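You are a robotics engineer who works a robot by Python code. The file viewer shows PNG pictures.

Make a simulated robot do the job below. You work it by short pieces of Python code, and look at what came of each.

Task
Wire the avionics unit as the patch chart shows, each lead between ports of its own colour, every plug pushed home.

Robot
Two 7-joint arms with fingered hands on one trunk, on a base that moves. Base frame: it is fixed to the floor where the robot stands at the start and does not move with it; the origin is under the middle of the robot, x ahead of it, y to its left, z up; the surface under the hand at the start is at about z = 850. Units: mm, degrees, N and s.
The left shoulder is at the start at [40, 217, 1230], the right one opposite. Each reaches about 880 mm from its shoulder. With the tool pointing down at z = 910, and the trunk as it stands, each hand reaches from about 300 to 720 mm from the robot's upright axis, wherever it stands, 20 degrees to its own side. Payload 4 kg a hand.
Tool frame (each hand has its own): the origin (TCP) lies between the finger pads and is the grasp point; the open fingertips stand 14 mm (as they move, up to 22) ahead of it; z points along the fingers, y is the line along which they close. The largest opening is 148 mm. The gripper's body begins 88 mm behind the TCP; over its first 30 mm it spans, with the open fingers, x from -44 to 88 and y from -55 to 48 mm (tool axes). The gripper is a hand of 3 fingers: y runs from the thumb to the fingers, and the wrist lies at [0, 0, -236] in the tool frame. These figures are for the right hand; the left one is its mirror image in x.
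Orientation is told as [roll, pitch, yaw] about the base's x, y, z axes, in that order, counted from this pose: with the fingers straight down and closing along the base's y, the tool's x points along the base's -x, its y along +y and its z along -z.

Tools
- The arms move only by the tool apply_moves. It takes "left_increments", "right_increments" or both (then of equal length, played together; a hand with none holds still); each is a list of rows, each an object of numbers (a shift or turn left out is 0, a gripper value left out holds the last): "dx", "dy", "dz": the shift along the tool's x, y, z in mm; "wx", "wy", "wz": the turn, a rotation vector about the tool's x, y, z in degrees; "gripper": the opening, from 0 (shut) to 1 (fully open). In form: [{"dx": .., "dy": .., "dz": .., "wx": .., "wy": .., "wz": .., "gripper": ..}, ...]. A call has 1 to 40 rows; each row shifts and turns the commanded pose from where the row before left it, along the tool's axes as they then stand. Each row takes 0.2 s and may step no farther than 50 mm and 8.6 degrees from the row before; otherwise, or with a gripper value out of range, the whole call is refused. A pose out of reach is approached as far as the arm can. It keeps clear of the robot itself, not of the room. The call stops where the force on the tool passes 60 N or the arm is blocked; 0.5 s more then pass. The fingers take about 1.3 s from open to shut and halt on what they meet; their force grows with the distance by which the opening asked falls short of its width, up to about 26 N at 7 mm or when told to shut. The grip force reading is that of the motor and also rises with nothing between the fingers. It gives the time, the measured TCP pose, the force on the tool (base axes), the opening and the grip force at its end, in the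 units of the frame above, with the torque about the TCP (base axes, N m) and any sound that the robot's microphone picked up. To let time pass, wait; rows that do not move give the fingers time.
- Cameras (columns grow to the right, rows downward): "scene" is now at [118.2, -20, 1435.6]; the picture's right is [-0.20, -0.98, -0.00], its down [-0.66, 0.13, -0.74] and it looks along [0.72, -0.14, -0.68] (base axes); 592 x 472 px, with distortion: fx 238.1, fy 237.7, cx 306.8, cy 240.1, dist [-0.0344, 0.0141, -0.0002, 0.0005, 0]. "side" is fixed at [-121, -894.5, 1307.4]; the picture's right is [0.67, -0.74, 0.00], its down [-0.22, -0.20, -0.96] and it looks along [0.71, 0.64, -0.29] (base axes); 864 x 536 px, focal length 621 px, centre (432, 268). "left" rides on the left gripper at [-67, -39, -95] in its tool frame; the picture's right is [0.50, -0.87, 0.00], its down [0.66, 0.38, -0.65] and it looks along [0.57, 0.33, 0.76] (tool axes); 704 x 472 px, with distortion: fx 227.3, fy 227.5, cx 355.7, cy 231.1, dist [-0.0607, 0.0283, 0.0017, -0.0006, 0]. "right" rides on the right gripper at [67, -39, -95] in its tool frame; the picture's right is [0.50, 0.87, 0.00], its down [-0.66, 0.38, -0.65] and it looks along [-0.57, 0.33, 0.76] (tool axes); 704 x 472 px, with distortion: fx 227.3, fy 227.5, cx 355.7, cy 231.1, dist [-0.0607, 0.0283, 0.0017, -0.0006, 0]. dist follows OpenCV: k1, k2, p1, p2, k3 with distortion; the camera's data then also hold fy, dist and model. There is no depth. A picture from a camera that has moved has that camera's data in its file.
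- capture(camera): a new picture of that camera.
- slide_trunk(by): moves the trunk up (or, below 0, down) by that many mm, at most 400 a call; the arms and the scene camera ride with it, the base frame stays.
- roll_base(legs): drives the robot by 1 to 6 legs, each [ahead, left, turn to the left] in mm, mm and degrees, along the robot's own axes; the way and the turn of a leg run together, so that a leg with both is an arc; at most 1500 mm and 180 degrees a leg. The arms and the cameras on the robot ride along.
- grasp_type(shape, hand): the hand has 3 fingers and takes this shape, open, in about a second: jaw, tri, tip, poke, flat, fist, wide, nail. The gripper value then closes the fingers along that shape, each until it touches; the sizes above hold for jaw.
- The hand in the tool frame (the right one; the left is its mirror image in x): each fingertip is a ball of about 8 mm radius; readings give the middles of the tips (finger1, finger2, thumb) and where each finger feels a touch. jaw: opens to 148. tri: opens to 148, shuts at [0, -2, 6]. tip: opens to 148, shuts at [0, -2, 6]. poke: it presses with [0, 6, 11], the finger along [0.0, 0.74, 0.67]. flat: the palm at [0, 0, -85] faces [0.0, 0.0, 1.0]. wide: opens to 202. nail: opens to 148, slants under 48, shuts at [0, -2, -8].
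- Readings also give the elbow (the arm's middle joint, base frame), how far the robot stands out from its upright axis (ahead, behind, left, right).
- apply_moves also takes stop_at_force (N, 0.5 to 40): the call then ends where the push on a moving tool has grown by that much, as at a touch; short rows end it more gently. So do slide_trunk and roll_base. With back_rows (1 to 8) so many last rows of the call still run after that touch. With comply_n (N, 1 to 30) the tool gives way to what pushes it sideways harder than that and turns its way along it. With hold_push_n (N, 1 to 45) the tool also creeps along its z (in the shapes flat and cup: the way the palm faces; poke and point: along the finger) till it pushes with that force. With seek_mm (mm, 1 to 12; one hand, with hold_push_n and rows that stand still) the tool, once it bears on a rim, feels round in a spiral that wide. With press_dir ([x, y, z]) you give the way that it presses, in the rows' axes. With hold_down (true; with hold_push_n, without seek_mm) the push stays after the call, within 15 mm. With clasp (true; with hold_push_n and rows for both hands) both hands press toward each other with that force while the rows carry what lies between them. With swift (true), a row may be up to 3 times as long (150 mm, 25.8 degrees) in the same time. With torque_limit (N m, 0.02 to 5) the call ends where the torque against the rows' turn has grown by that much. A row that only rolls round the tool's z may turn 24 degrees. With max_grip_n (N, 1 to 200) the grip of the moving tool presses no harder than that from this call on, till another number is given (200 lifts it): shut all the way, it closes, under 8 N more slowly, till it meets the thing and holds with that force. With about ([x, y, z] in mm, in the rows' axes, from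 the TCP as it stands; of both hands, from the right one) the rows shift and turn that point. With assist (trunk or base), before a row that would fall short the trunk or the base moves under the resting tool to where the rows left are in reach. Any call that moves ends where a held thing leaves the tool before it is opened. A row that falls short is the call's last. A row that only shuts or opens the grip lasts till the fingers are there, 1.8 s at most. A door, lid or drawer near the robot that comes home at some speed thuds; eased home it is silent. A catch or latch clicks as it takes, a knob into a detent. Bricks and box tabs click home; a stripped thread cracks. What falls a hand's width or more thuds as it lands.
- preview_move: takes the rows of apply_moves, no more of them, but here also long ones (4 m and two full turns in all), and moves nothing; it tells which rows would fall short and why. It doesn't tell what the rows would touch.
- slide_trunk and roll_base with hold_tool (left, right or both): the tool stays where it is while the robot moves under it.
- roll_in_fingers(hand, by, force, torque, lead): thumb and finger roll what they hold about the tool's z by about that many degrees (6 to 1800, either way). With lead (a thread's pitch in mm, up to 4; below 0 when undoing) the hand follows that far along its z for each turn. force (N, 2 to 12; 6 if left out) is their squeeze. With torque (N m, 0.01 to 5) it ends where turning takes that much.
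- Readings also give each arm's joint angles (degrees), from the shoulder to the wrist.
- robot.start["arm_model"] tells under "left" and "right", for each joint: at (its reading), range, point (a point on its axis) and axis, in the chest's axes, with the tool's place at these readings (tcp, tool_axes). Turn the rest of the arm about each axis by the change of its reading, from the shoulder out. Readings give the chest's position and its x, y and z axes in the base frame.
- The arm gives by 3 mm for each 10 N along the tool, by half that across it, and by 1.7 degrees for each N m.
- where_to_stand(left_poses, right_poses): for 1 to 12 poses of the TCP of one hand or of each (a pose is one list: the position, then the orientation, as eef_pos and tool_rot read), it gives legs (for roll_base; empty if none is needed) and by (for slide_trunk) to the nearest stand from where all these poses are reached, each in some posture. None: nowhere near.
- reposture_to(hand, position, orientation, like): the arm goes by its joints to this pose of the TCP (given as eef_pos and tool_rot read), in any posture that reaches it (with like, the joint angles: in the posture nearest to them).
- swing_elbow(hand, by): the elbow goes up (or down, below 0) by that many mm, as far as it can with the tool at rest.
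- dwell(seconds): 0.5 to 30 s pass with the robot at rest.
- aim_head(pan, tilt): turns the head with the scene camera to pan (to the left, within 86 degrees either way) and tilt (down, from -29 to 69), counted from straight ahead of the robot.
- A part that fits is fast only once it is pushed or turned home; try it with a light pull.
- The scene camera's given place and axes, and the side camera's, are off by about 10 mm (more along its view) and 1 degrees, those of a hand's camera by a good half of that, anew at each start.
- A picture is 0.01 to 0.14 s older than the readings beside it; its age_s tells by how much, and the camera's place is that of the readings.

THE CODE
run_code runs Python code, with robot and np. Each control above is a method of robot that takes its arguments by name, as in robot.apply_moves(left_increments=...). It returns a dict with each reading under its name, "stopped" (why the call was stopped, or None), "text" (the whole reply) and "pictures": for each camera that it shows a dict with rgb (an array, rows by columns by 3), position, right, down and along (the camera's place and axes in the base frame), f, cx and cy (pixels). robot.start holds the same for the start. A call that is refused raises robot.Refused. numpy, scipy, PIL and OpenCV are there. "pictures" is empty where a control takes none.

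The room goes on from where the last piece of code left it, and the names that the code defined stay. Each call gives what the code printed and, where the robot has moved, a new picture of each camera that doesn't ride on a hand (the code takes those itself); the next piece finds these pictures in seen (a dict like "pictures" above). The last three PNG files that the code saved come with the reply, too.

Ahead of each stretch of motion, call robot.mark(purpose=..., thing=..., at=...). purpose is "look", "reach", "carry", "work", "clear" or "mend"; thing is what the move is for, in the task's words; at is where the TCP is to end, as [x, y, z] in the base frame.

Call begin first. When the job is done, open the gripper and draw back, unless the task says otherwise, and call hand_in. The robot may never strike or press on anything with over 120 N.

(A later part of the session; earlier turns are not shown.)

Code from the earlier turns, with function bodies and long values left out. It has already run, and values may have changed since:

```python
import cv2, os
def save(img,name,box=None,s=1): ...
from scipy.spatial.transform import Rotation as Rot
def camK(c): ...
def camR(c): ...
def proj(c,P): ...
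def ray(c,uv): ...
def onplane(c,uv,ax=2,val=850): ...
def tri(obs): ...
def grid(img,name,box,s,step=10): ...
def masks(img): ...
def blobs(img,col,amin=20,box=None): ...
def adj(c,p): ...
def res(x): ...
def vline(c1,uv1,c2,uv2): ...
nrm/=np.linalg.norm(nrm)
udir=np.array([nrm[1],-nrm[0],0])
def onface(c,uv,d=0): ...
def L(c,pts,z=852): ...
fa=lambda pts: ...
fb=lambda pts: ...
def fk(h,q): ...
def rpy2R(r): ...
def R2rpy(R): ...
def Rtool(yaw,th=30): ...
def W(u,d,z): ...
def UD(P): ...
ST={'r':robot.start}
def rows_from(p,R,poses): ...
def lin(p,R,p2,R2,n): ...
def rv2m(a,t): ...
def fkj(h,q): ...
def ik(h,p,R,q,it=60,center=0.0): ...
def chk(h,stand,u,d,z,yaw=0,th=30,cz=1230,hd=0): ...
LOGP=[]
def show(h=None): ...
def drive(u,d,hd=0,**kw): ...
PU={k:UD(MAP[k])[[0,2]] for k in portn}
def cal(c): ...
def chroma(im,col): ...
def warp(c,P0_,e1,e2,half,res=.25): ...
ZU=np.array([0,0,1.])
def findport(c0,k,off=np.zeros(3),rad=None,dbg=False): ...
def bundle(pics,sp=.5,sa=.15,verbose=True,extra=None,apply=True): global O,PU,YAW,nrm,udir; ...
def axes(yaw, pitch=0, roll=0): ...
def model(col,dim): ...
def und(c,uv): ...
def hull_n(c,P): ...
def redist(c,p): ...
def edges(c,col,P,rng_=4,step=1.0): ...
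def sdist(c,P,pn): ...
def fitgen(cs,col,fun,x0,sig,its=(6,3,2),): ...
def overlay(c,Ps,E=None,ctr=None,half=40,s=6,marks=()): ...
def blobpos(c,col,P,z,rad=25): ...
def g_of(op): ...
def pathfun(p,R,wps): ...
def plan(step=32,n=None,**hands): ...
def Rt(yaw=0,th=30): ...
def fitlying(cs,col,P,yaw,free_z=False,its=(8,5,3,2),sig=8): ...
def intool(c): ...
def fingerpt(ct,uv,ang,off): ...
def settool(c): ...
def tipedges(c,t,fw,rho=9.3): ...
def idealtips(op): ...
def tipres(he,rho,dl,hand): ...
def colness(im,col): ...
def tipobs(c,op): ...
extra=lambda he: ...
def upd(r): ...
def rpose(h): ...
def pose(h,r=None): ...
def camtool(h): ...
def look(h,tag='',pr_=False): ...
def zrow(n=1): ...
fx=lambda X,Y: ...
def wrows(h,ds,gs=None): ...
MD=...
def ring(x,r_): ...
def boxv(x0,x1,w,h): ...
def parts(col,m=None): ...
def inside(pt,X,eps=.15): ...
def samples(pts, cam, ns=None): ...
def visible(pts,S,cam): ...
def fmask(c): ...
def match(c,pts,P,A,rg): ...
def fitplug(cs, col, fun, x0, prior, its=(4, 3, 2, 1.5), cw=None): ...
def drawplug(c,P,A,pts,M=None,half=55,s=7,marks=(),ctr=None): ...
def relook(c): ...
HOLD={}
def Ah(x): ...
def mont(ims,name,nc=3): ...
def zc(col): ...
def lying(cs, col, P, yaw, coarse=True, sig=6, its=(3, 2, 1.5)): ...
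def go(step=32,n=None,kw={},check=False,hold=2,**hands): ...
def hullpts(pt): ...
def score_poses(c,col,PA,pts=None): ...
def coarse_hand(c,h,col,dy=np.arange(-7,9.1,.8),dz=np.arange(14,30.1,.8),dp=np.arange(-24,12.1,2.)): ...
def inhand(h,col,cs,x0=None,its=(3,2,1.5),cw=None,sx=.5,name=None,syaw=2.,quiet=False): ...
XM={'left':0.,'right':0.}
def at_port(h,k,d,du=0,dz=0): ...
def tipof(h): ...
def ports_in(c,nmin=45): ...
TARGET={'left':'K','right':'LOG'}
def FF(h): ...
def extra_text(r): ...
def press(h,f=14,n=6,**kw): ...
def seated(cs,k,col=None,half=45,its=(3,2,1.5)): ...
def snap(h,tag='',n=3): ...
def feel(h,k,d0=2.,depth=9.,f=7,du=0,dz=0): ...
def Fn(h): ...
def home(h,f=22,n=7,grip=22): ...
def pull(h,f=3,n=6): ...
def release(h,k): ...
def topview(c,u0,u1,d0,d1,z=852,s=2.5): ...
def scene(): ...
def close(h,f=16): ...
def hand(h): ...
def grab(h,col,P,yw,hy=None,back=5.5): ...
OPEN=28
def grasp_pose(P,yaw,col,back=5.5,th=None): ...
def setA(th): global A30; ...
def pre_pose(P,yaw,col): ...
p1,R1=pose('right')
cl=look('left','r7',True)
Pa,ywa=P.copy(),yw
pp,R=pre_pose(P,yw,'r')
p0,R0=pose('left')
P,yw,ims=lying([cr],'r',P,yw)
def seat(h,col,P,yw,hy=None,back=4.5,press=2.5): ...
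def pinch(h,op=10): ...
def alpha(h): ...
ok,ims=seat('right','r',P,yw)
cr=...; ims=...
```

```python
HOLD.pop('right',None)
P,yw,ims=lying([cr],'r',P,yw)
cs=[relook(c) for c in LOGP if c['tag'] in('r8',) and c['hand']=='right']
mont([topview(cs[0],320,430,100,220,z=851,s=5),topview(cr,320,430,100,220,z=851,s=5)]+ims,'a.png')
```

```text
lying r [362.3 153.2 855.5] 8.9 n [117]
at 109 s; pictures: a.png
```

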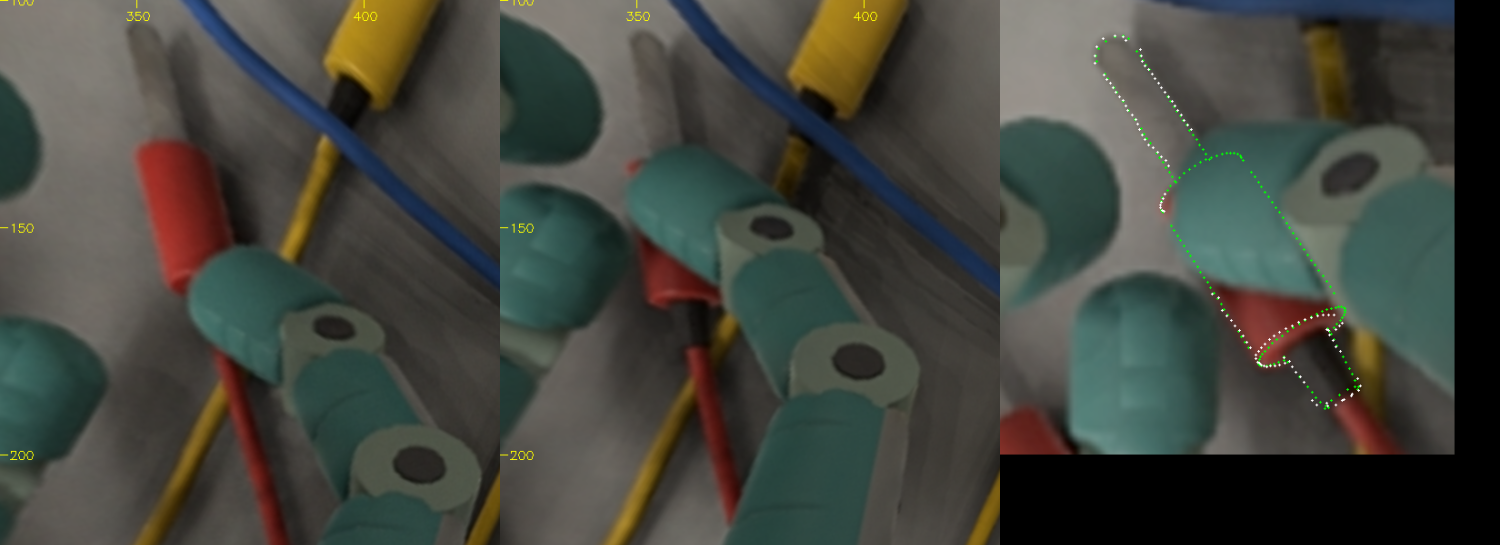

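```python
robot.mark(purpose='mend',thing='red lead plug, clear of the yellow cord',at=list(W(346,150,868)))
p,R=grasp_pose(P,10,'r',back=1); p0,R0=pose('right'); p=p+ZU*2
ps=[(p0,R0,g_of(24)),(p+ZU*9,R),(p+ZU*3,R),(p,R),(p,R),(p,R,g_of(8)),(p,R),(p,R)]
dv=-udir*16+nrm*6
ps+=[(p+dv*t,R) for t in(.15,.5,.85,1,1)]+[(p+dv,R,g_of(23)),(p+dv,R),(p+dv,R)]
r=upd(robot.apply_moves(right_increments=rows_from(p0,R0,ps),max_grip_n=3)); hand('right')
cr=look('right','r11'); P,yw,ims=lying([cr],'r',P+dv,10); pp,RR=pose('right'); print(UD(pp),axes(yw).T@(P-(pp+RR@[0,8,6.])))
mont([topview(cr,310,420,100,220,z=851,s=5)]+ims,'a.png')
```

```text
tips [[17.3, 8.9, 5.9], [-16.3, 10.5, 5.6], [0.9, -18.6, 5.6]] touch None gf 0.1 F [0.7, -0.5, -0.1] 
lying r [345.  148.2 855.5] 9.7 n [171]
[346.7 148.7 870.7] [ 1.3  1.6 -5.2]
at 118 s; pictures: scene, side, a.png
```

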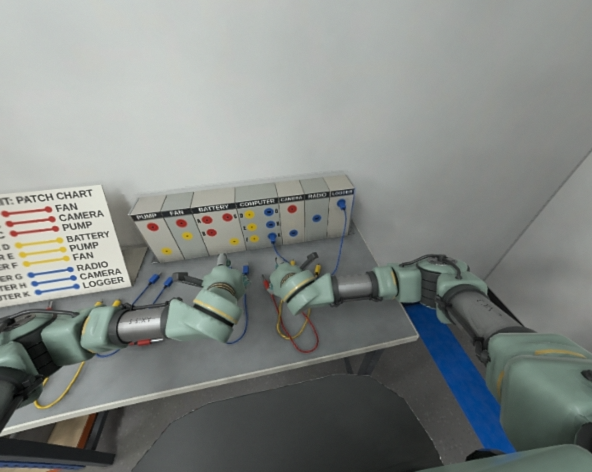

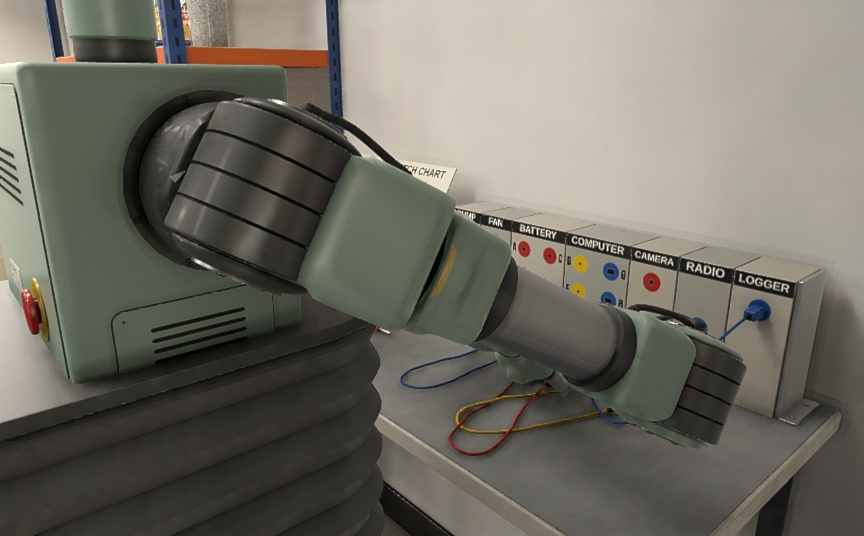

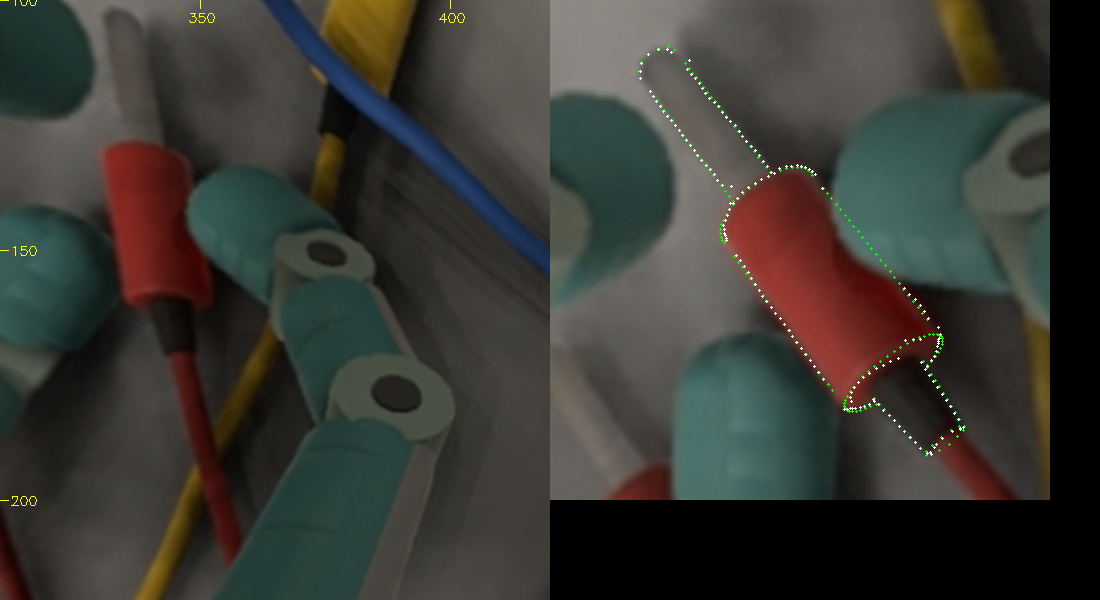

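```python
robot.mark(purpose='reach',thing='red lead plug',at=list(P))
def pressdown(h,f=13,n=4):
    R=pose(h)[1]
    r=upd(robot.apply_moves(**{h+'_increments':[dict(dx=0.) for _ in range(n)]},hold_push_n=f,press_dir=[float(v) for v in -R.T@ZU])); hand(h)
p,R=grasp_pose(P,10,'r',back=0,th=43); p0,R0=pose('right'); p[2]=p0[2]; p=p-udir*.7
r=upd(robot.apply_moves(right_increments=rows_from(p0,R0,[(p,R,g_of(19.5)),(p-ZU*1,R),(p-ZU*2,R)]),max_grip_n=3))
pressdown('right')
r=upd(robot.apply_moves(right_increments=wrows('right',[-ZU*.7,-ZU*.5,0*ZU,0*ZU],[g_of(9),None,None,None]),max_grip_n=4)); hand('right')
setA(43); cr=look('right','r12'); print(UD(pose('right')[0])); ims=inhand('right','r',[cr],x0=coarse_hand(cr,'right','r',np.arange(-9,4,.8),np.arange(12,26,.8),np.arange(-6,7,2.))); alpha('right'); mont(ims,'a.png')
```

```text
tips [[14.5, 6.4, 4.6], [-14.9, 6.3, 4.9], [-0.3, -17.6, 6.8]] touch [[17.4, 13.1, 9.2], [-18.1, 12.8, 9.6], None] gf 0.0 F [-2.0, -0.6, 12.2] 
 tips [[12.9, 3.0, 5.4], [-12.1, 2.6, 5.4], [0.5, -12.4, 6.0]] touch [[8.2, 5.4, 7.2], [-10.3, 6.5, 7.3], [0.5, -8.4, 10.4]] gf 4.4 F [-3.9, -0.4, 10.4] 
[345.2 146.7 864. ]
right in tool [-1.2 -4.6 15.7  0.3  3.4 -0. ] n [101] | tip udz [336.5 105.5 858.6] ypr [10.2  3.9  0.3]
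 tips from plug front (along, side, up) [-12.5  -1.5   2.3] thumb [-1.1 -1.7 12.4] gap 25.0
at 122 s; pictures: scene, side, a.png
```

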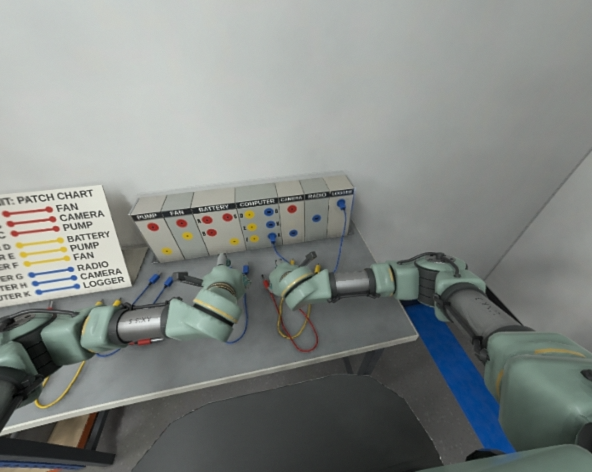

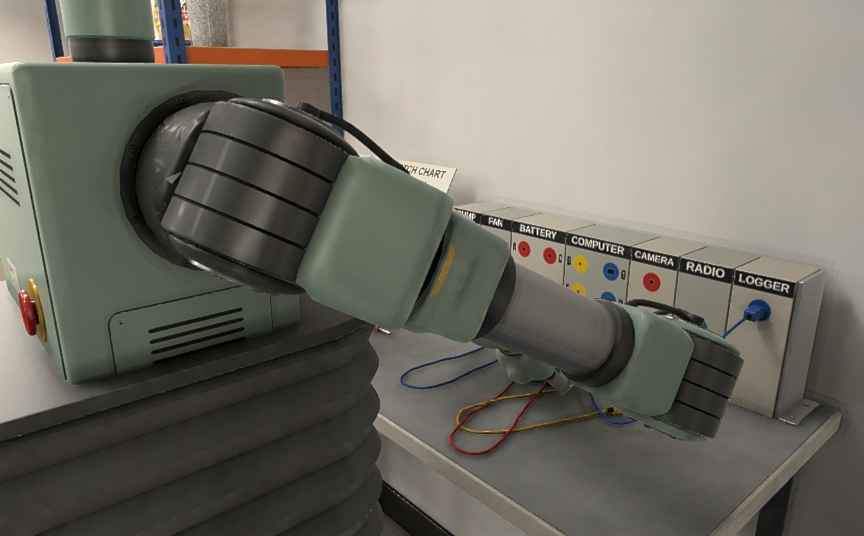

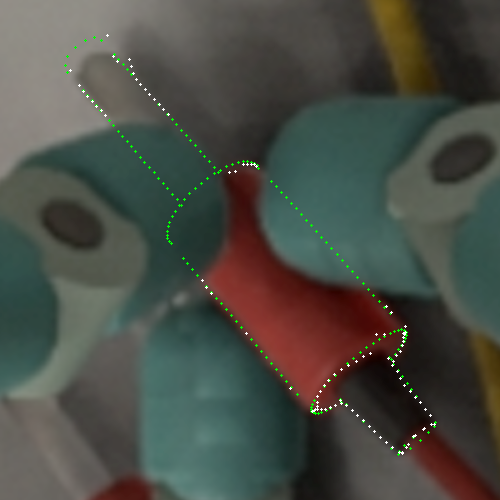

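```python
robot.mark(purpose='carry',thing='red lead plug to CAMERA',at=list(W(470,215,935)))
r=upd(robot.apply_moves(right_increments=wrows('right',[ZU*3,ZU*4,ZU*5,ZU*7,ZU*6,0*ZU,0*ZU,0*ZU]))); hand('right')
cr=look('right','r13'); print(UD(pose('right')[0])); ims=inhand('right','r',[cr],x0=coarse_hand(cr,'right','r',np.arange(-7,6,.8),np.arange(13,24,.8),np.arange(-20,9,2.))); alpha('right')
r=upd(robot.dwell(seconds=1)); hand('right')
cr=look('right','r14'); ims+=inhand('right','r',[cr]); alpha('right'); mont(ims,'a.png')
```

```text
tips [[11.4, 4.3, 5.7], [-12.4, 5.3, 6.3], [-0.2, -8.3, 5.6]] touch [[5.8, 6.1, 7.0], [-7.3, 4.2, 7.0], [-0.9, -3.5, 9.4]] gf 1.9 F [0.4, -0.9, -0.1] 
[345.3 144.5 883. ]
right in tool [-0.7 -2.7 17.1 -1.3  1.2  0. ] n [104] | tip udz [337.9 103.3 873.9] ypr [8.5 1.3 0.4]
 tips from plug front (along, side, up) [-13.2  -0.6   2.4] thumb [-4.3 -0.7 12.1] gap 23.8
 tips [[12.8, 4.0, 5.4], [-12.4, 5.3, 6.3], [0.0, -10.3, 4.4]] touch [[7.5, 5.8, 7.1], [-6.8, 5.6, 6.3], None] gf 4.1 F [-0.2, -0.4, 0.3] 
right in tool [-1.8 -1.3 17.7  0.9 -0.8 -0. ] n [111] | tip udz [335.9 104.3 871.6] ypr [10.8 -0.7  0.4]
 tips from plug front (along, side, up) [-12.8  -1.8   3.6] thumb [-3.8 -1.8 15.6] gap 25.2
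at 126 s; pictures: scene, side, a.png
```

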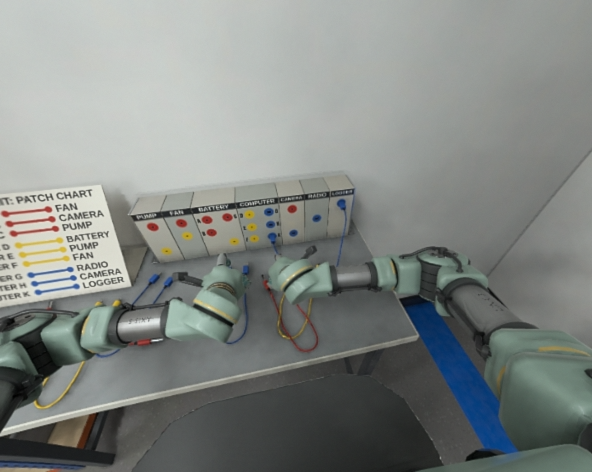

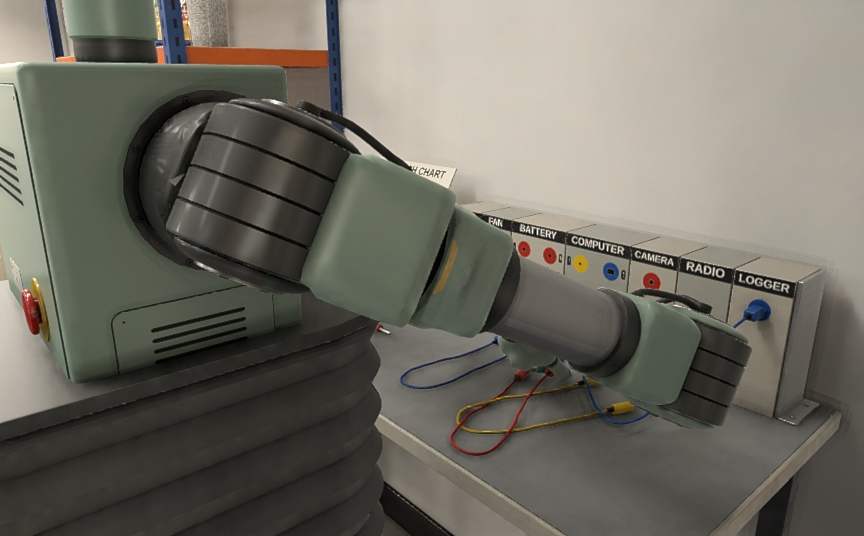

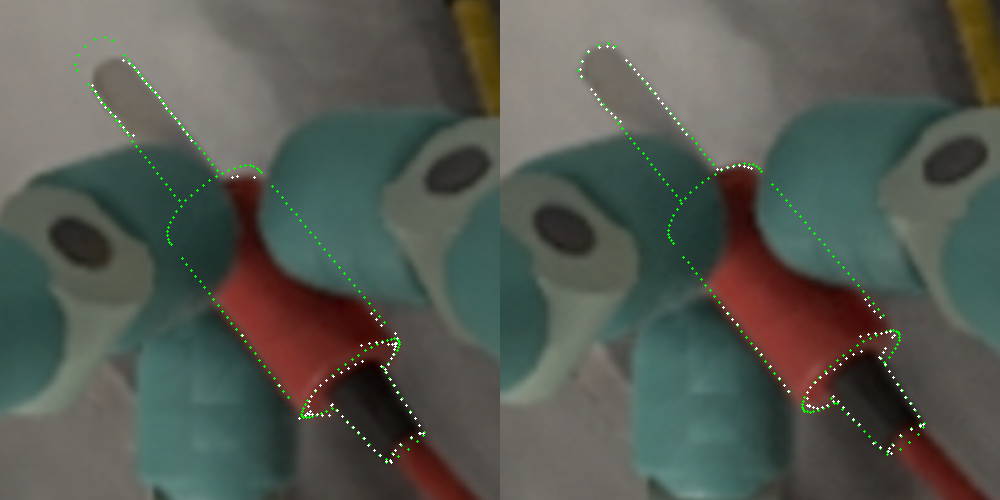

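```python
print(ST['r']['right_opening'])
r=upd(robot.apply_moves(right_increments=[dict(dx=0.)]*3,max_grip_n=2)); ims=[]
for i in range(4):
    hand('right'); print(ST['r']['t'],ST['r']['right_opening'])
    cr=look('right','r15'); ims+=inhand('right','r',[cr]); alpha('right')
    if i<3: r=upd(robot.dwell(seconds=1))
mont([ims[0],ims[-1]],'a.png')
```

```text
10.8
 tips [[12.8, 4.0, 5.4], [-12.4, 5.3, 6.3], [0.0, -9.9, 5.3]] touch [[6.6, 7.2, 7.1], [-6.3, 5.7, 5.7], None] gf 2.1 F [-0.3, -0.4, 0.0] 
127.2 11.2
right in tool [-2.  -1.  17.9  1.2 -0.9 -0. ] n [116] | tip udz [335.6 104.3 871.2] ypr [11.1 -0.8  0.4]
 tips from plug front (along, side, up) [-12.8  -2.    3.9] thumb [-3.4 -2.  15. ] gap 25.2
 tips [[12.8, 4.0, 5.4], [-12.9, 6.6, 6.0], [0.0, -9.9, 5.3]] touch [[6.8, 7.6, 7.5], [-6.8, 4.9, 6.2], None] gf 1.7 F [0.0, 0.3, -0.4] 
128.2 11.1
right in tool [-2.  -0.9 17.8  1.  -0.8  0. ] n [109] | tip udz [335.7 104.4 871.3] ypr [10.9 -0.7  0.4]
 tips from plug front (along, side, up) [-13.2  -1.7   3.6] thumb [-3.3 -1.9 15.1] gap 25.7
 tips [[12.6, 6.3, 6.2], [-12.9, 6.6, 6.0], [0.0, -9.9, 5.3]] touch [[7.1, 7.2, 7.0], [-7.0, 5.3, 6.7], None] gf 2.2 F [-0.2, 0.1, 0.1] 
129.2 11.1
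right in tool [-2.  -0.9 17.9  1.  -0.8  0. ] n [109] | tip udz [335.7 104.4 871.2] ypr [10.9 -0.7  0.4]
 tips from plug front (along, side, up) [-13.7  -1.6   2.5] thumb [-3.3 -2.  15.1] gap 25.5
 tips [[12.6, 6.3, 6.2], [-12.9, 6.6, 6.0], [0.0, -9.9, 5.3]] touch [[6.7, 6.6, 7.2], [-6.9, 5.9, 5.8], None] gf 1.7 F [-0.6, 0.2, -0.1] 
130.2 11.1
right in tool [-2.  -0.9 17.8  1.1 -0.9 -0. ] n [107] | tip udz [335.7 104.5 871.2] ypr [11.  -0.8  0.4]
 tips from plug front (along, side, up) [-13.6  -1.6   2.3] thumb [-3.3 -1.9 15. ] gap 25.5
at 130 s; pictures: scene, side, a.png
```

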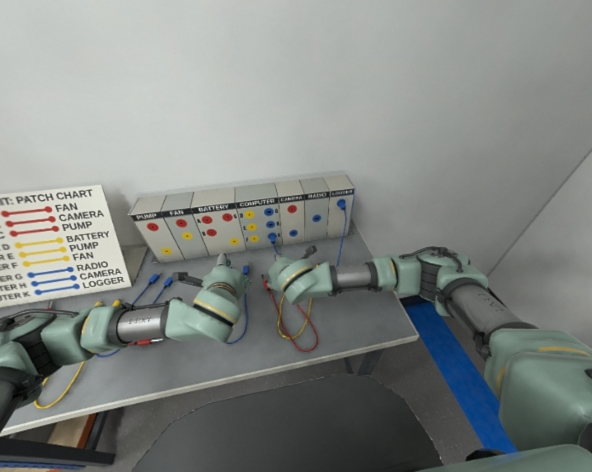

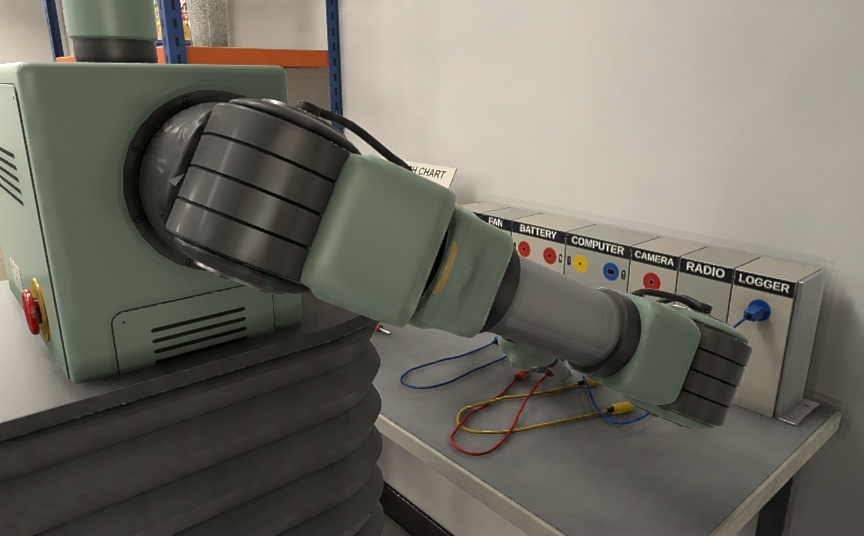

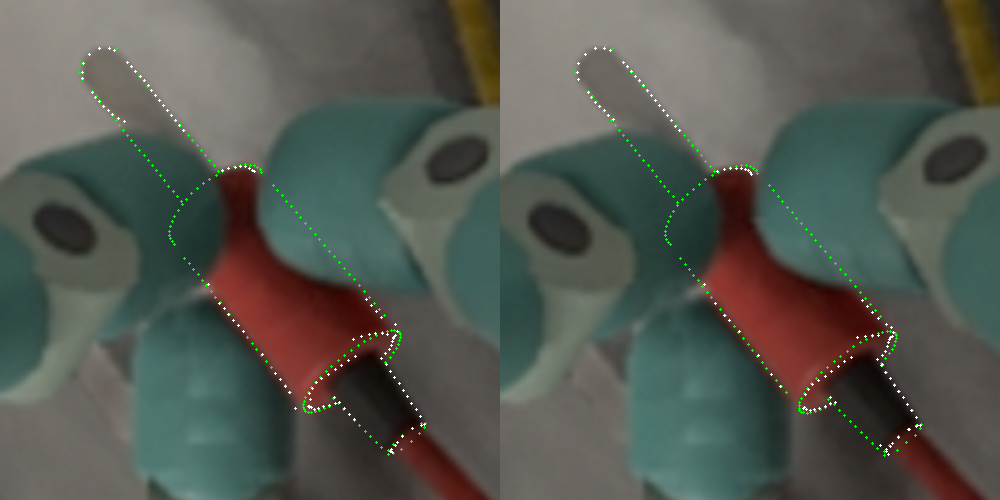

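```python
XM['right']=-.5
REL={'right':43,'left':40}
_inhand=inhand
def inhand(h,col,cs,fresh=False,**kw):
    setA(REL[h]); kw.setdefault('sx',.25)
    if fresh or h not in HOLD:
        kw['x0']=coarse_hand(cs[0],h,col,np.arange(-9,8,.9),np.arange(13,28,.9),np.arange(-18,10,2.5))
    return _inhand(h,col,cs,**kw)
OPEN=23; TH=40
P,yw=Pa,ywa; pp,R=pre_pose(P,yw,'r'); p1,R1=pose('right'); R1=Rt(12,43)
robot.mark(purpose='reach',thing='other plug of the red lead',at=list(P))
r=go(right=dict(wp=[(W(372,172,922),R1),(W(465,210,945),R1)]),left=dict(wp=[(W(240,192,940),Rt(7,36)),(pp,R)],op=OPEN),step=22,kw=dict(max_grip_n=2))
hand('right')
cl=look('left','r16',True); cr=look('right','r16'); show()
P,yw,ims=lying([cl],'r',P,yw); ims+=inhand('right','r',[cr]); mont(ims+[topview(cl,250,370,100,230,z=851,s=4)],'a.png')
```

```text
tips [[12.6, 6.3, 6.2], [-12.9, 6.6, 6.0], [0.0, -9.9, 5.3]] touch [[6.2, 5.7, 6.2], [-6.8, 5.4, 5.5], None] gf 2.4 F [-0.9, -0.1, -0.3] 
left ports ['CAMr', 'E', 'F', 'G', 'H', 'CAMb', 'RAD'] vis-read [-1.7 -0.2  1.2] maxres 0.13395298161708524
left udz [306.6 189.4 889.3] rot [ 9.7  0.  13.8] F [0.9, 1.0, -0.1] open 22.9 gf 0.1 q [  54.    8.  -85.  104.   57. -138.  -33.] elb [  69.  381. 1021.]
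right udz [465.4 209.8 945.2] rot [13.3  0.2 12. ] F [-0.9, -0.1, -0.3] open 11.2 gf 2.4 q [ 65.  47. -86. 132.  50. -93. -75.] elb [ 773.  436. 1121.]
lying r [297.9 166.8 855.5] 11.7 n [99]
right in tool [-0.8 -1.7 16.5 -0.1  3.5 -0. ] n [133] | tip udz [456.2 170.2 936.6] ypr [11.9  3.1 -0.2]
at 133 s; pictures: scene, side, a.png
```

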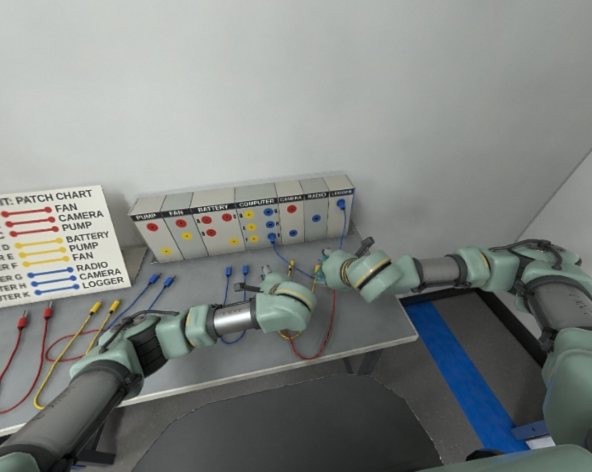

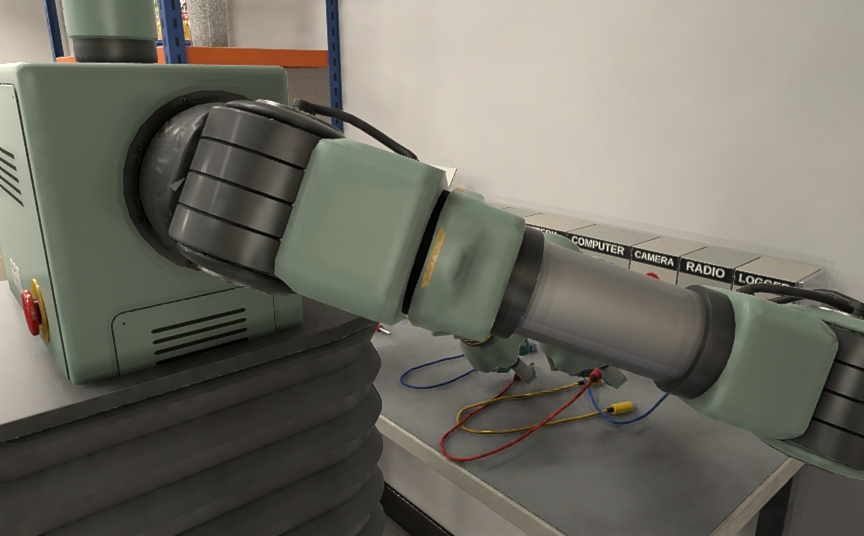

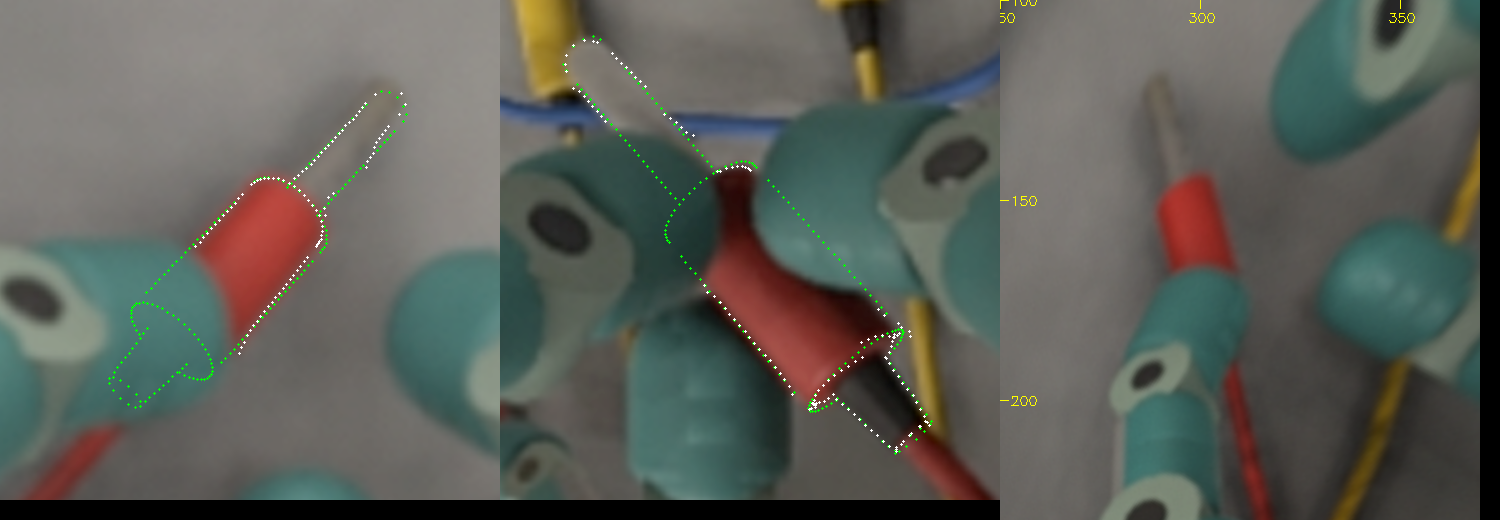

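```python
def pre_pose(P,yaw,col):
    p,R=grasp_pose(P,yaw,col); return p-axes(yaw)[:,0]*26+ZU*17,R
def seat(h,col,P,yw,hy=None,back=4.5,op=20):
    p,R=grasp_pose(P,yw if hy is None else hy,col,back); p0,R0=pose(h)
    ps=lin(p0,R0,p+ZU*12,R,3)+[(p+ZU*6,R),(p+ZU*1.5,R),(p+ZU*.5,R),(p+ZU*.5,R)]; ps[0]=ps[0]+(g_of(op),)
    r=upd(robot.apply_moves(**{h+'_increments':rows_from(p0,R0,ps)},max_grip_n=2))
    if 'short' in r['text']: print(extra_text(r))
    c=look(h,'seat'); P2,yw2,ims=lying([c],col,P,yw,coarse=False); pp,RR=pose(h)
    off=axes(yw2).T@(P2-(pp+RR@[0,8,6.])); tch=r.get(h+'_touch')
    print('seat: plug from pinch',off,'z',pp[2].round(1),'touch',tch,'F',r[h+'_wrist_force'])
    return abs(off[0]-back)<3 and abs(off[1])<3 and pp[2]<p[2]+4,ims
def pinch(h,op=9,f=12):
    pressdown(h,f,4); t=ST['r'].get(h+'_touch')
    r=upd(robot.apply_moves(**{h+'_increments':wrows(h,[-ZU*.4,0*ZU,0*ZU,0*ZU],[g_of(op),None,None,None])},max_grip_n=3)); hand(h)
    r=upd(robot.apply_moves(**{h+'_increments':wrows(h,[ZU*3,ZU*4,ZU*6,ZU*7,ZU*5,0*ZU,0*ZU])},max_grip_n=2)); hand(h)
    t=r.get(h+'_touch'); return bool(t) and t[0] is not None and t[1] is not None
def pick(h,col,P,yw,hy=None,back=4.5):
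    HOLD.pop(h,None); REL[h]=TH; ok,ims=seat(h,col,P,yw,hy,back,20 if col!='b' else 22.5)
    if ok:
        ok=pinch(h)
        if ok: c=look(h,'held'); ims+=inhand(h,col,[c]); alpha(h)
    print('pick ok',ok); return ok,ims
ok,ims=pick('left','r',P,yw); mont(ims,'a.png')
```

```text
lying r [298.2 166.3 855.5] 14.4 n [138]
seat: plug from pinch [ 6.  -2.1 -4.5] z 869.9 touch None F [0.4, -0.1, -0.4]
 tips [[-15.1, 5.8, 5.1], [14.8, 5.8, 4.9], [0.3, -18.2, 6.2]] touch [[-18.0, 12.1, 9.8], [16.7, 13.2, 9.5], None] gf 0.0 F [-0.8, -0.5, 12.8] 
 tips [[-12.8, 2.7, 4.3], [13.2, 2.8, 4.2], [-0.1, -14.1, 5.4]] touch [[-12.1, 7.2, 8.3], [11.6, 7.3, 8.5], [0.6, -8.9, 8.8]] gf 2.9 F [-1.3, -0.4, 7.5] 
STOPPED: stopped in row 4 (left hand): the held thing left the tool; the commanded pose is now the measured one
 tips [[-12.6, 6.0, 4.4], [13.1, 6.4, 4.1], [0.6, -15.0, 4.7]] touch [[-6.9, 5.9, 6.5], [9.3, 9.0, 7.2], None] gf 2.0 F [-0.3, 0.6, 0.5] 
left in tool [ -0.4  -0.2  23.8   1.1 -10.5   0. ] n [83] | tip udz [285.2 128.  846.9] ypr [ 13.1 -10.9   0. ]
 tips from plug front (along, side, up) [-20.2  -0.2   4. ] thumb [-9.4 -0.9 22.3] gap 25.7
pick ok True
at 141 s; pictures: scene, side, a.png
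```

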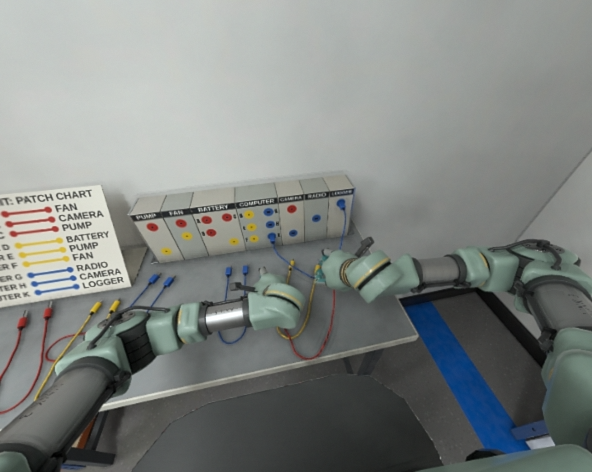

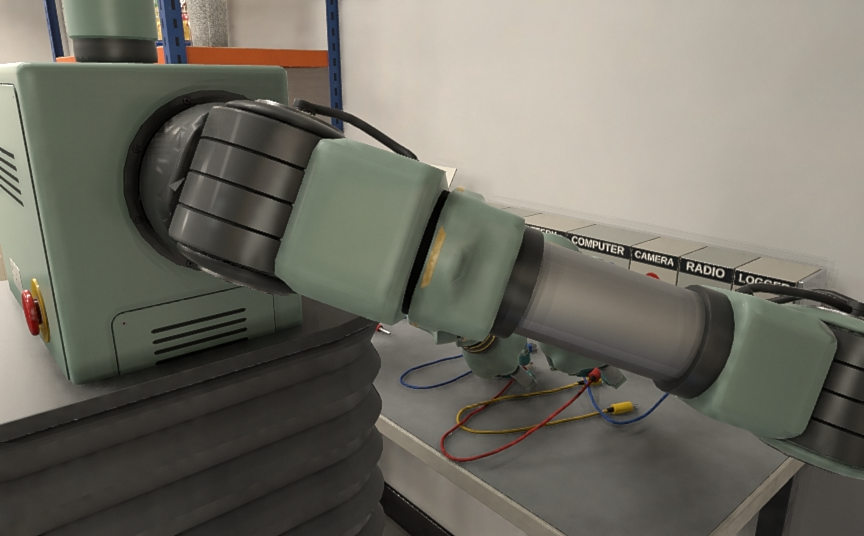

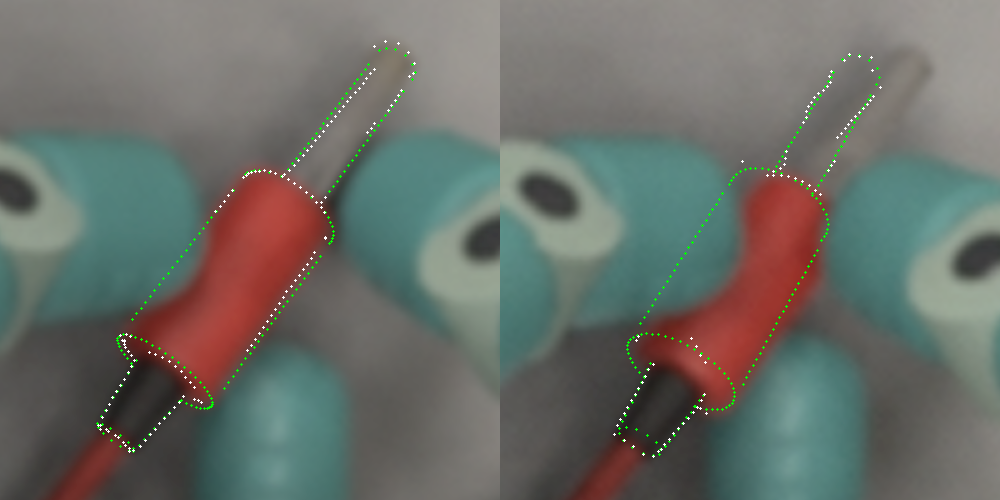

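```python
print(ST['r']['left_opening'],UD(pose('left')[0]))
r=upd(robot.apply_moves(left_increments=wrows('left',[0*ZU,ZU*2,ZU*4,ZU*6,ZU*5,0*ZU,0*ZU],[g_of(9)]+[None]*6),max_grip_n=2)); hand('left'); print(r['left_opening'])
cl=look('left','r17'); print(UD(pose('left')[0])); ims=inhand('left','r',[cl],fresh=True); alpha('left'); mont(ims,'a.png')
```

```text
17.2 [295.4 172.1 867.3]
 tips [[-12.6, 6.0, 4.4], [14.1, 6.6, 4.8], [0.6, -15.0, 4.7]] touch [[-7.7, 7.5, 5.7], [6.6, 6.4, 5.9], None] gf 2.0 F [-1.4, 0.0, 0.8] 
17.6
[295.  172.  883.2]
left in tool [  0.4   2.1  21.1  -1.1 -11.4   0. ] n [84] | tip udz [287.2 131.  862.5] ypr [ 10.9 -11.6   0. ]
 tips from plug front (along, side, up) [-16.5  -0.6   4.2] thumb [-6.2 -0.2 22.9] gap 26.7
at 146 s; pictures: scene, side, a.png
```

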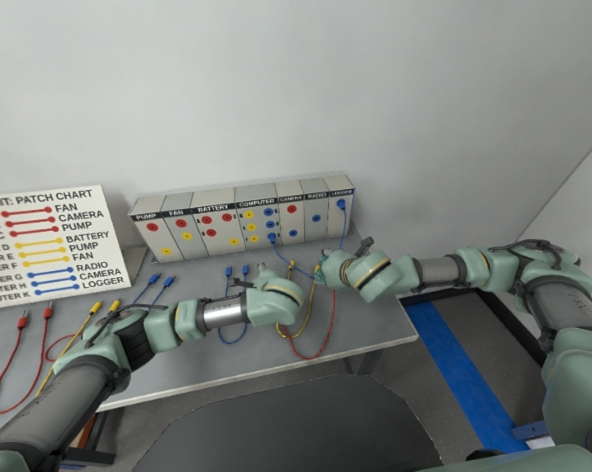

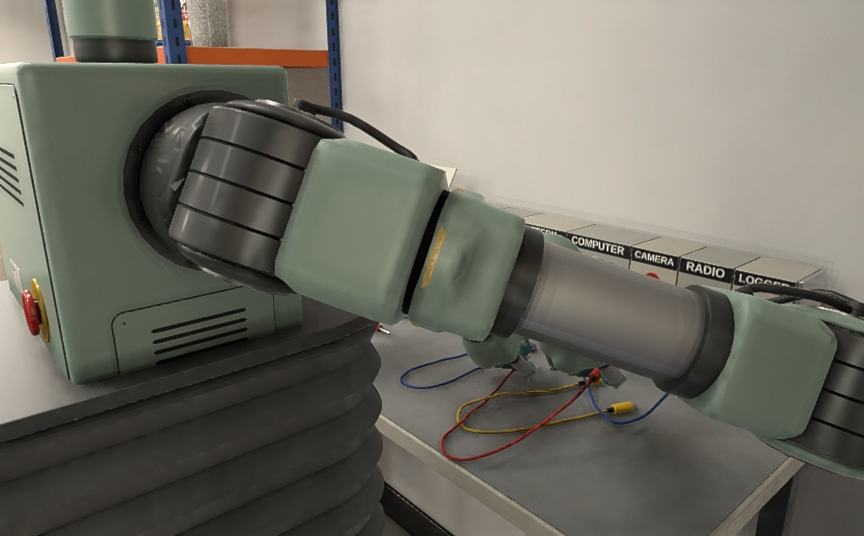

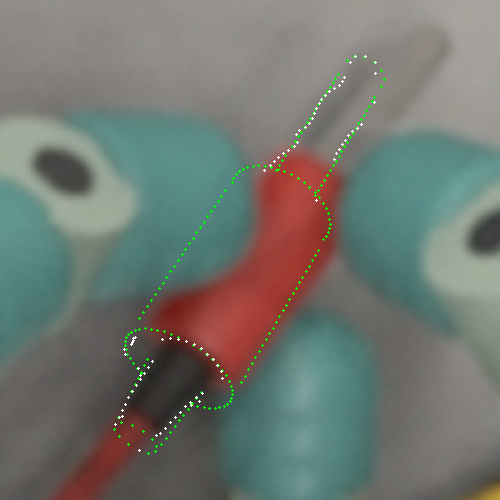

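```python
def bodyrays(c,col,P):
    m=(colness(c['rgb'],col)>(45 if col!='b' else 35)).astype(np.uint8); m=cv2.morphologyEx(m,cv2.MORPH_OPEN,np.ones((3,3),np.uint8))
    cs_,_=cv2.findContours(m,cv2.RETR_LIST,cv2.CHAIN_APPROX_NONE); out=[]
    for k in cs_:
        k=k[:,0].astype(float)
        if len(k)<8 or len(k)>420: continue
        v=ray(c,k); w=P-c['position']; d=np.linalg.norm(np.cross(v,w),axis=1)
        if d.min()<12 and d.max()<24: out.append(v[::2])
    return np.vstack(out) if out else np.zeros((0,3))
def outside(c,V,Ps,As,col):
    # how far each ray passes outside the round body (mm), for many poses
    L_=MD[col]['L']; s_=np.linspace(-L_+3.5,-3.5,8)
    X=Ps[:,None]+As[:,None,:,0]*s_[None,:,None]-c['position']
    d2=(X**2).sum(2)[...,None]-(X@V.T)**2
    return np.maximum(np.sqrt(np.maximum(d2.min(1),0))-MD[col]['D']/2-.7,0)
def rayres(c,V,P,A,col):
    pts=parts(col); H_=P+hullpts(pts[0])@A.T; q=V@camR(c); pn=q[:,:2]/q[:,2:]*c['f']
    return np.maximum(sdist(c,H_,pn)+.3,0)
def coarse_hand(c,h,col,dy,dz,dp):
    p,R=pose(h); X=[];PA=[]
    for pi in dp:
        A=R@Ah([0,0,0,0,pi,0])
        for y in dy:
            for z in dz: X.append([XM[h],y,z,0,pi,0.]); PA.append((p+R@[XM[h],y,z],A))
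    s_=score_poses(c,col,PA); o=np.argsort(-s_)
    if col!='b':
        V=bodyrays(c,col,p+R@[0,4,10.])
        if len(V):
            o=o[:600]; pen=np.array([np.minimum(rayres(c,V,*PA[i],col),3).sum() for i in o])*60/len(V); o=o[np.argsort(-(s_[o]-pen))]
    return np.array(X[o[0]])
def inhand(h,col,cs,fresh=False,x0=None,its=(3,2,1.5),cw=None,sx=.25,syaw=1.5,quiet=False):
    setA(REL[h]); p,R=pose(h); pts=parts(col)
    if x0 is None:
        if fresh or h not in HOLD: x0=coarse_hand(cs[0],h,col,np.arange(-9,8,.9),np.arange(13,28,.9),np.arange(-18,13,2.5))
        else:
            x=HOLD[h]['x']; x0=coarse_hand(cs[0],h,col,x[1]+np.arange(-3.2,3.3,.8),x[2]+np.arange(-2.4,2.5,.8),x[4]+np.arange(-8,8.1,2))
    fun=lambda x:(p+R@x[:3],R@Ah(x),pts); V=bodyrays(cs[0],col,p+R@[0,4,10.]) if col!='b' else []
    def prior(x):
        pin=x[:3]-Ah(x)[:,0]*17
        r_=np.r_[(pin[0]-XM[h])/sx,(x[1:3]-x0[1:3])/4,x[3]/syaw,(x[4]-x0[4])/10,x[5]/(1.2 if col=='b' else .01)]
        if len(V):
            e=rayres(cs[0],V,*fun(x)[:2],col)/.7; r_=np.r_[r_,np.sqrt(np.log1p(e*e))*.7]
        return r_
    x,M,f=fitplug(cs,col,fun,x0,prior,its,cw)
    HOLD[h]=dict(x=x,col=col,P=x[:3],A=Ah(x))
    P,A,_=fun(x); tip=P+A[:,0]*MD[col]['pl']; e=Rot.from_matrix(axes(0).T@A).as_euler('ZYX',degrees=True)*[1,-1,1]
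    if not quiet: print(h,'in tool',x,'n',[len(m['idx']) for m in M],'| tip udz',UD(tip),'ypr',e)
    return [drawplug(c,P,A,pts,m,half=(50 if c['hand']==h else 30),s=(5 if c['hand']==h else 8)) for c,m in zip(cs,M)]
r=upd(robot.apply_moves(left_increments=wrows('left',[0*ZU]*3),max_grip_n=5)); hand('left'); print(r['left_opening'])
cl=look('left','r18'); ims=inhand('left','r',[cl],fresh=True); alpha('left'); mont(ims,'a.png')
```

```text
tips [[-11.8, 5.9, 4.5], [13.2, 5.3, 4.9], [-0.3, -12.3, 5.0]] touch [[-5.9, 5.7, 5.7], [7.1, 5.9, 5.1], None] gf 5.1 F [-0.5, -0.4, -0.9] 
16.5
left in tool [-0.4 -4.9 18.3  1.9  2.6  0. ] n [91] | tip udz [284.4 128.7 876.4] ypr [13.9  2.4  0. ]
 tips from plug front (along, side, up) [-17.1  -0.6   1.4] thumb [-4.8  0.  14.4] gap 25.0
at 150 s; pictures: scene, side, a.png
```

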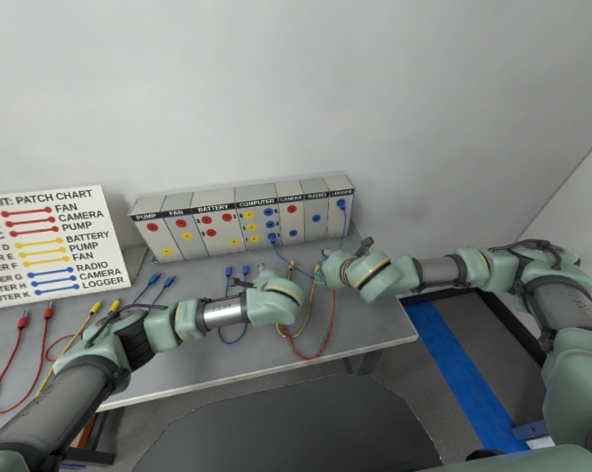

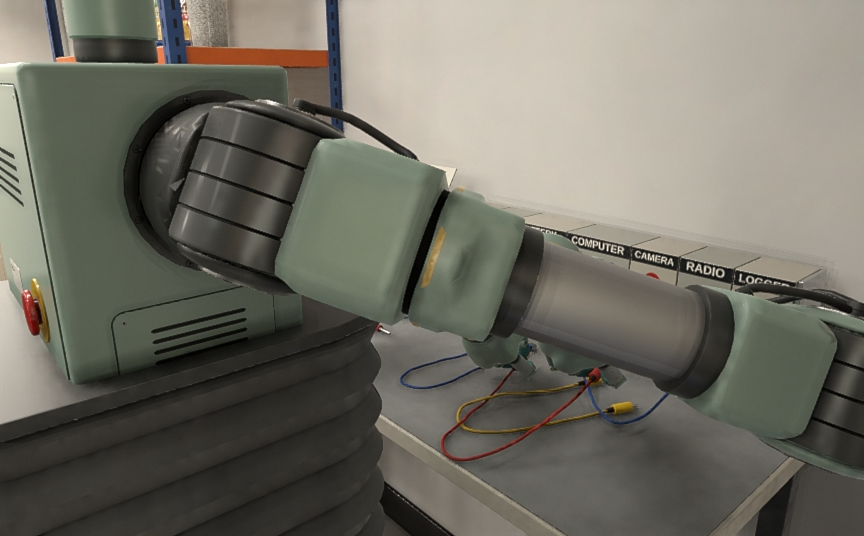

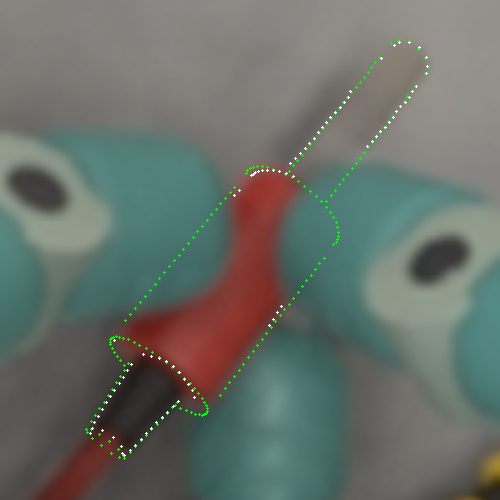

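```python
TARGET.update(left='B',right='CAMr')
pL,RL=at_port('left','B',14); pR,RR=at_port('right','CAMr',14); p0,R0=pose('left'); p1,R1=pose('right')
robot.mark(purpose='carry',thing='red lead to BATTERY B and CAMERA',at=list(pL))
r=go(left=dict(wp=[(W(275,165,925),Rt(12,41)),(W(190,110,958),Rt(3,42)),(pL-nrm*14,RL),(pL,RL)]),right=dict(wp=[(W(440,150,990),Rt(6,45)),(pR-nrm*16,RR),(pR,RR)]),step=20,check=True)
hand('left'); hand('right')
cl=look('left','b1',True); cr=look('right','b1',True)
ims=inhand('left','r',[cl])+inhand('right','r',[cr]); alpha('left'); alpha('right'); print(PU['B'],PU['CAMr'])
mont(ims+[topview(scene(),100,560,0,400,s=1.2)],'a.png')
```

```text
tips [[-11.8, 5.9, 4.5], [13.2, 5.3, 4.9], [-0.3, -12.3, 5.0]] touch [[-6.1, 5.3, 6.5], [7.6, 5.7, 5.5], None] gf 5.0 F [-0.1, 0.2, -0.3] 
 tips [[12.6, 6.3, 6.2], [-12.9, 6.6, 6.0], [0.0, -9.9, 5.3]] touch [[5.8, 6.3, 6.1], [-7.3, 5.6, 5.8], None] gf 1.9 F [0.2, 0.8, -0.4] 
left ports ['A', 'B', 'FANy'] vis-read [-3.2 -1.3 -1. ] maxres 0.2931563634723773
right ports ['CAMr', 'E', 'CAMb', 'RAD'] vis-read [ 1.8 -0.3 -1.6] maxres 0.2253082151290755
left in tool [-0.4 -4.9 18.1  1.9  3.7 -0. ] n [97] | tip udz [151.5  13.3 947.5] ypr [-0.1  1.   0.1]
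right in tool [-0.7 -2.2 16.6  0.1  4.1 -0. ] n [116] | tip udz [407.4  14.  997.5] ypr [ 0.2  0.9 -0.3]
 tips from plug front (along, side, up) [-17.   -0.6   1.7] thumb [-4.4  0.  14.4] gap 25.0
 tips from plug front (along, side, up) [-13.5  -0.6   1.8] thumb [-2.  -0.7 13.6] gap 25.5
[152.  947.1] [408.6 997. ]
at 156 s; pictures: scene, side, a.png
```

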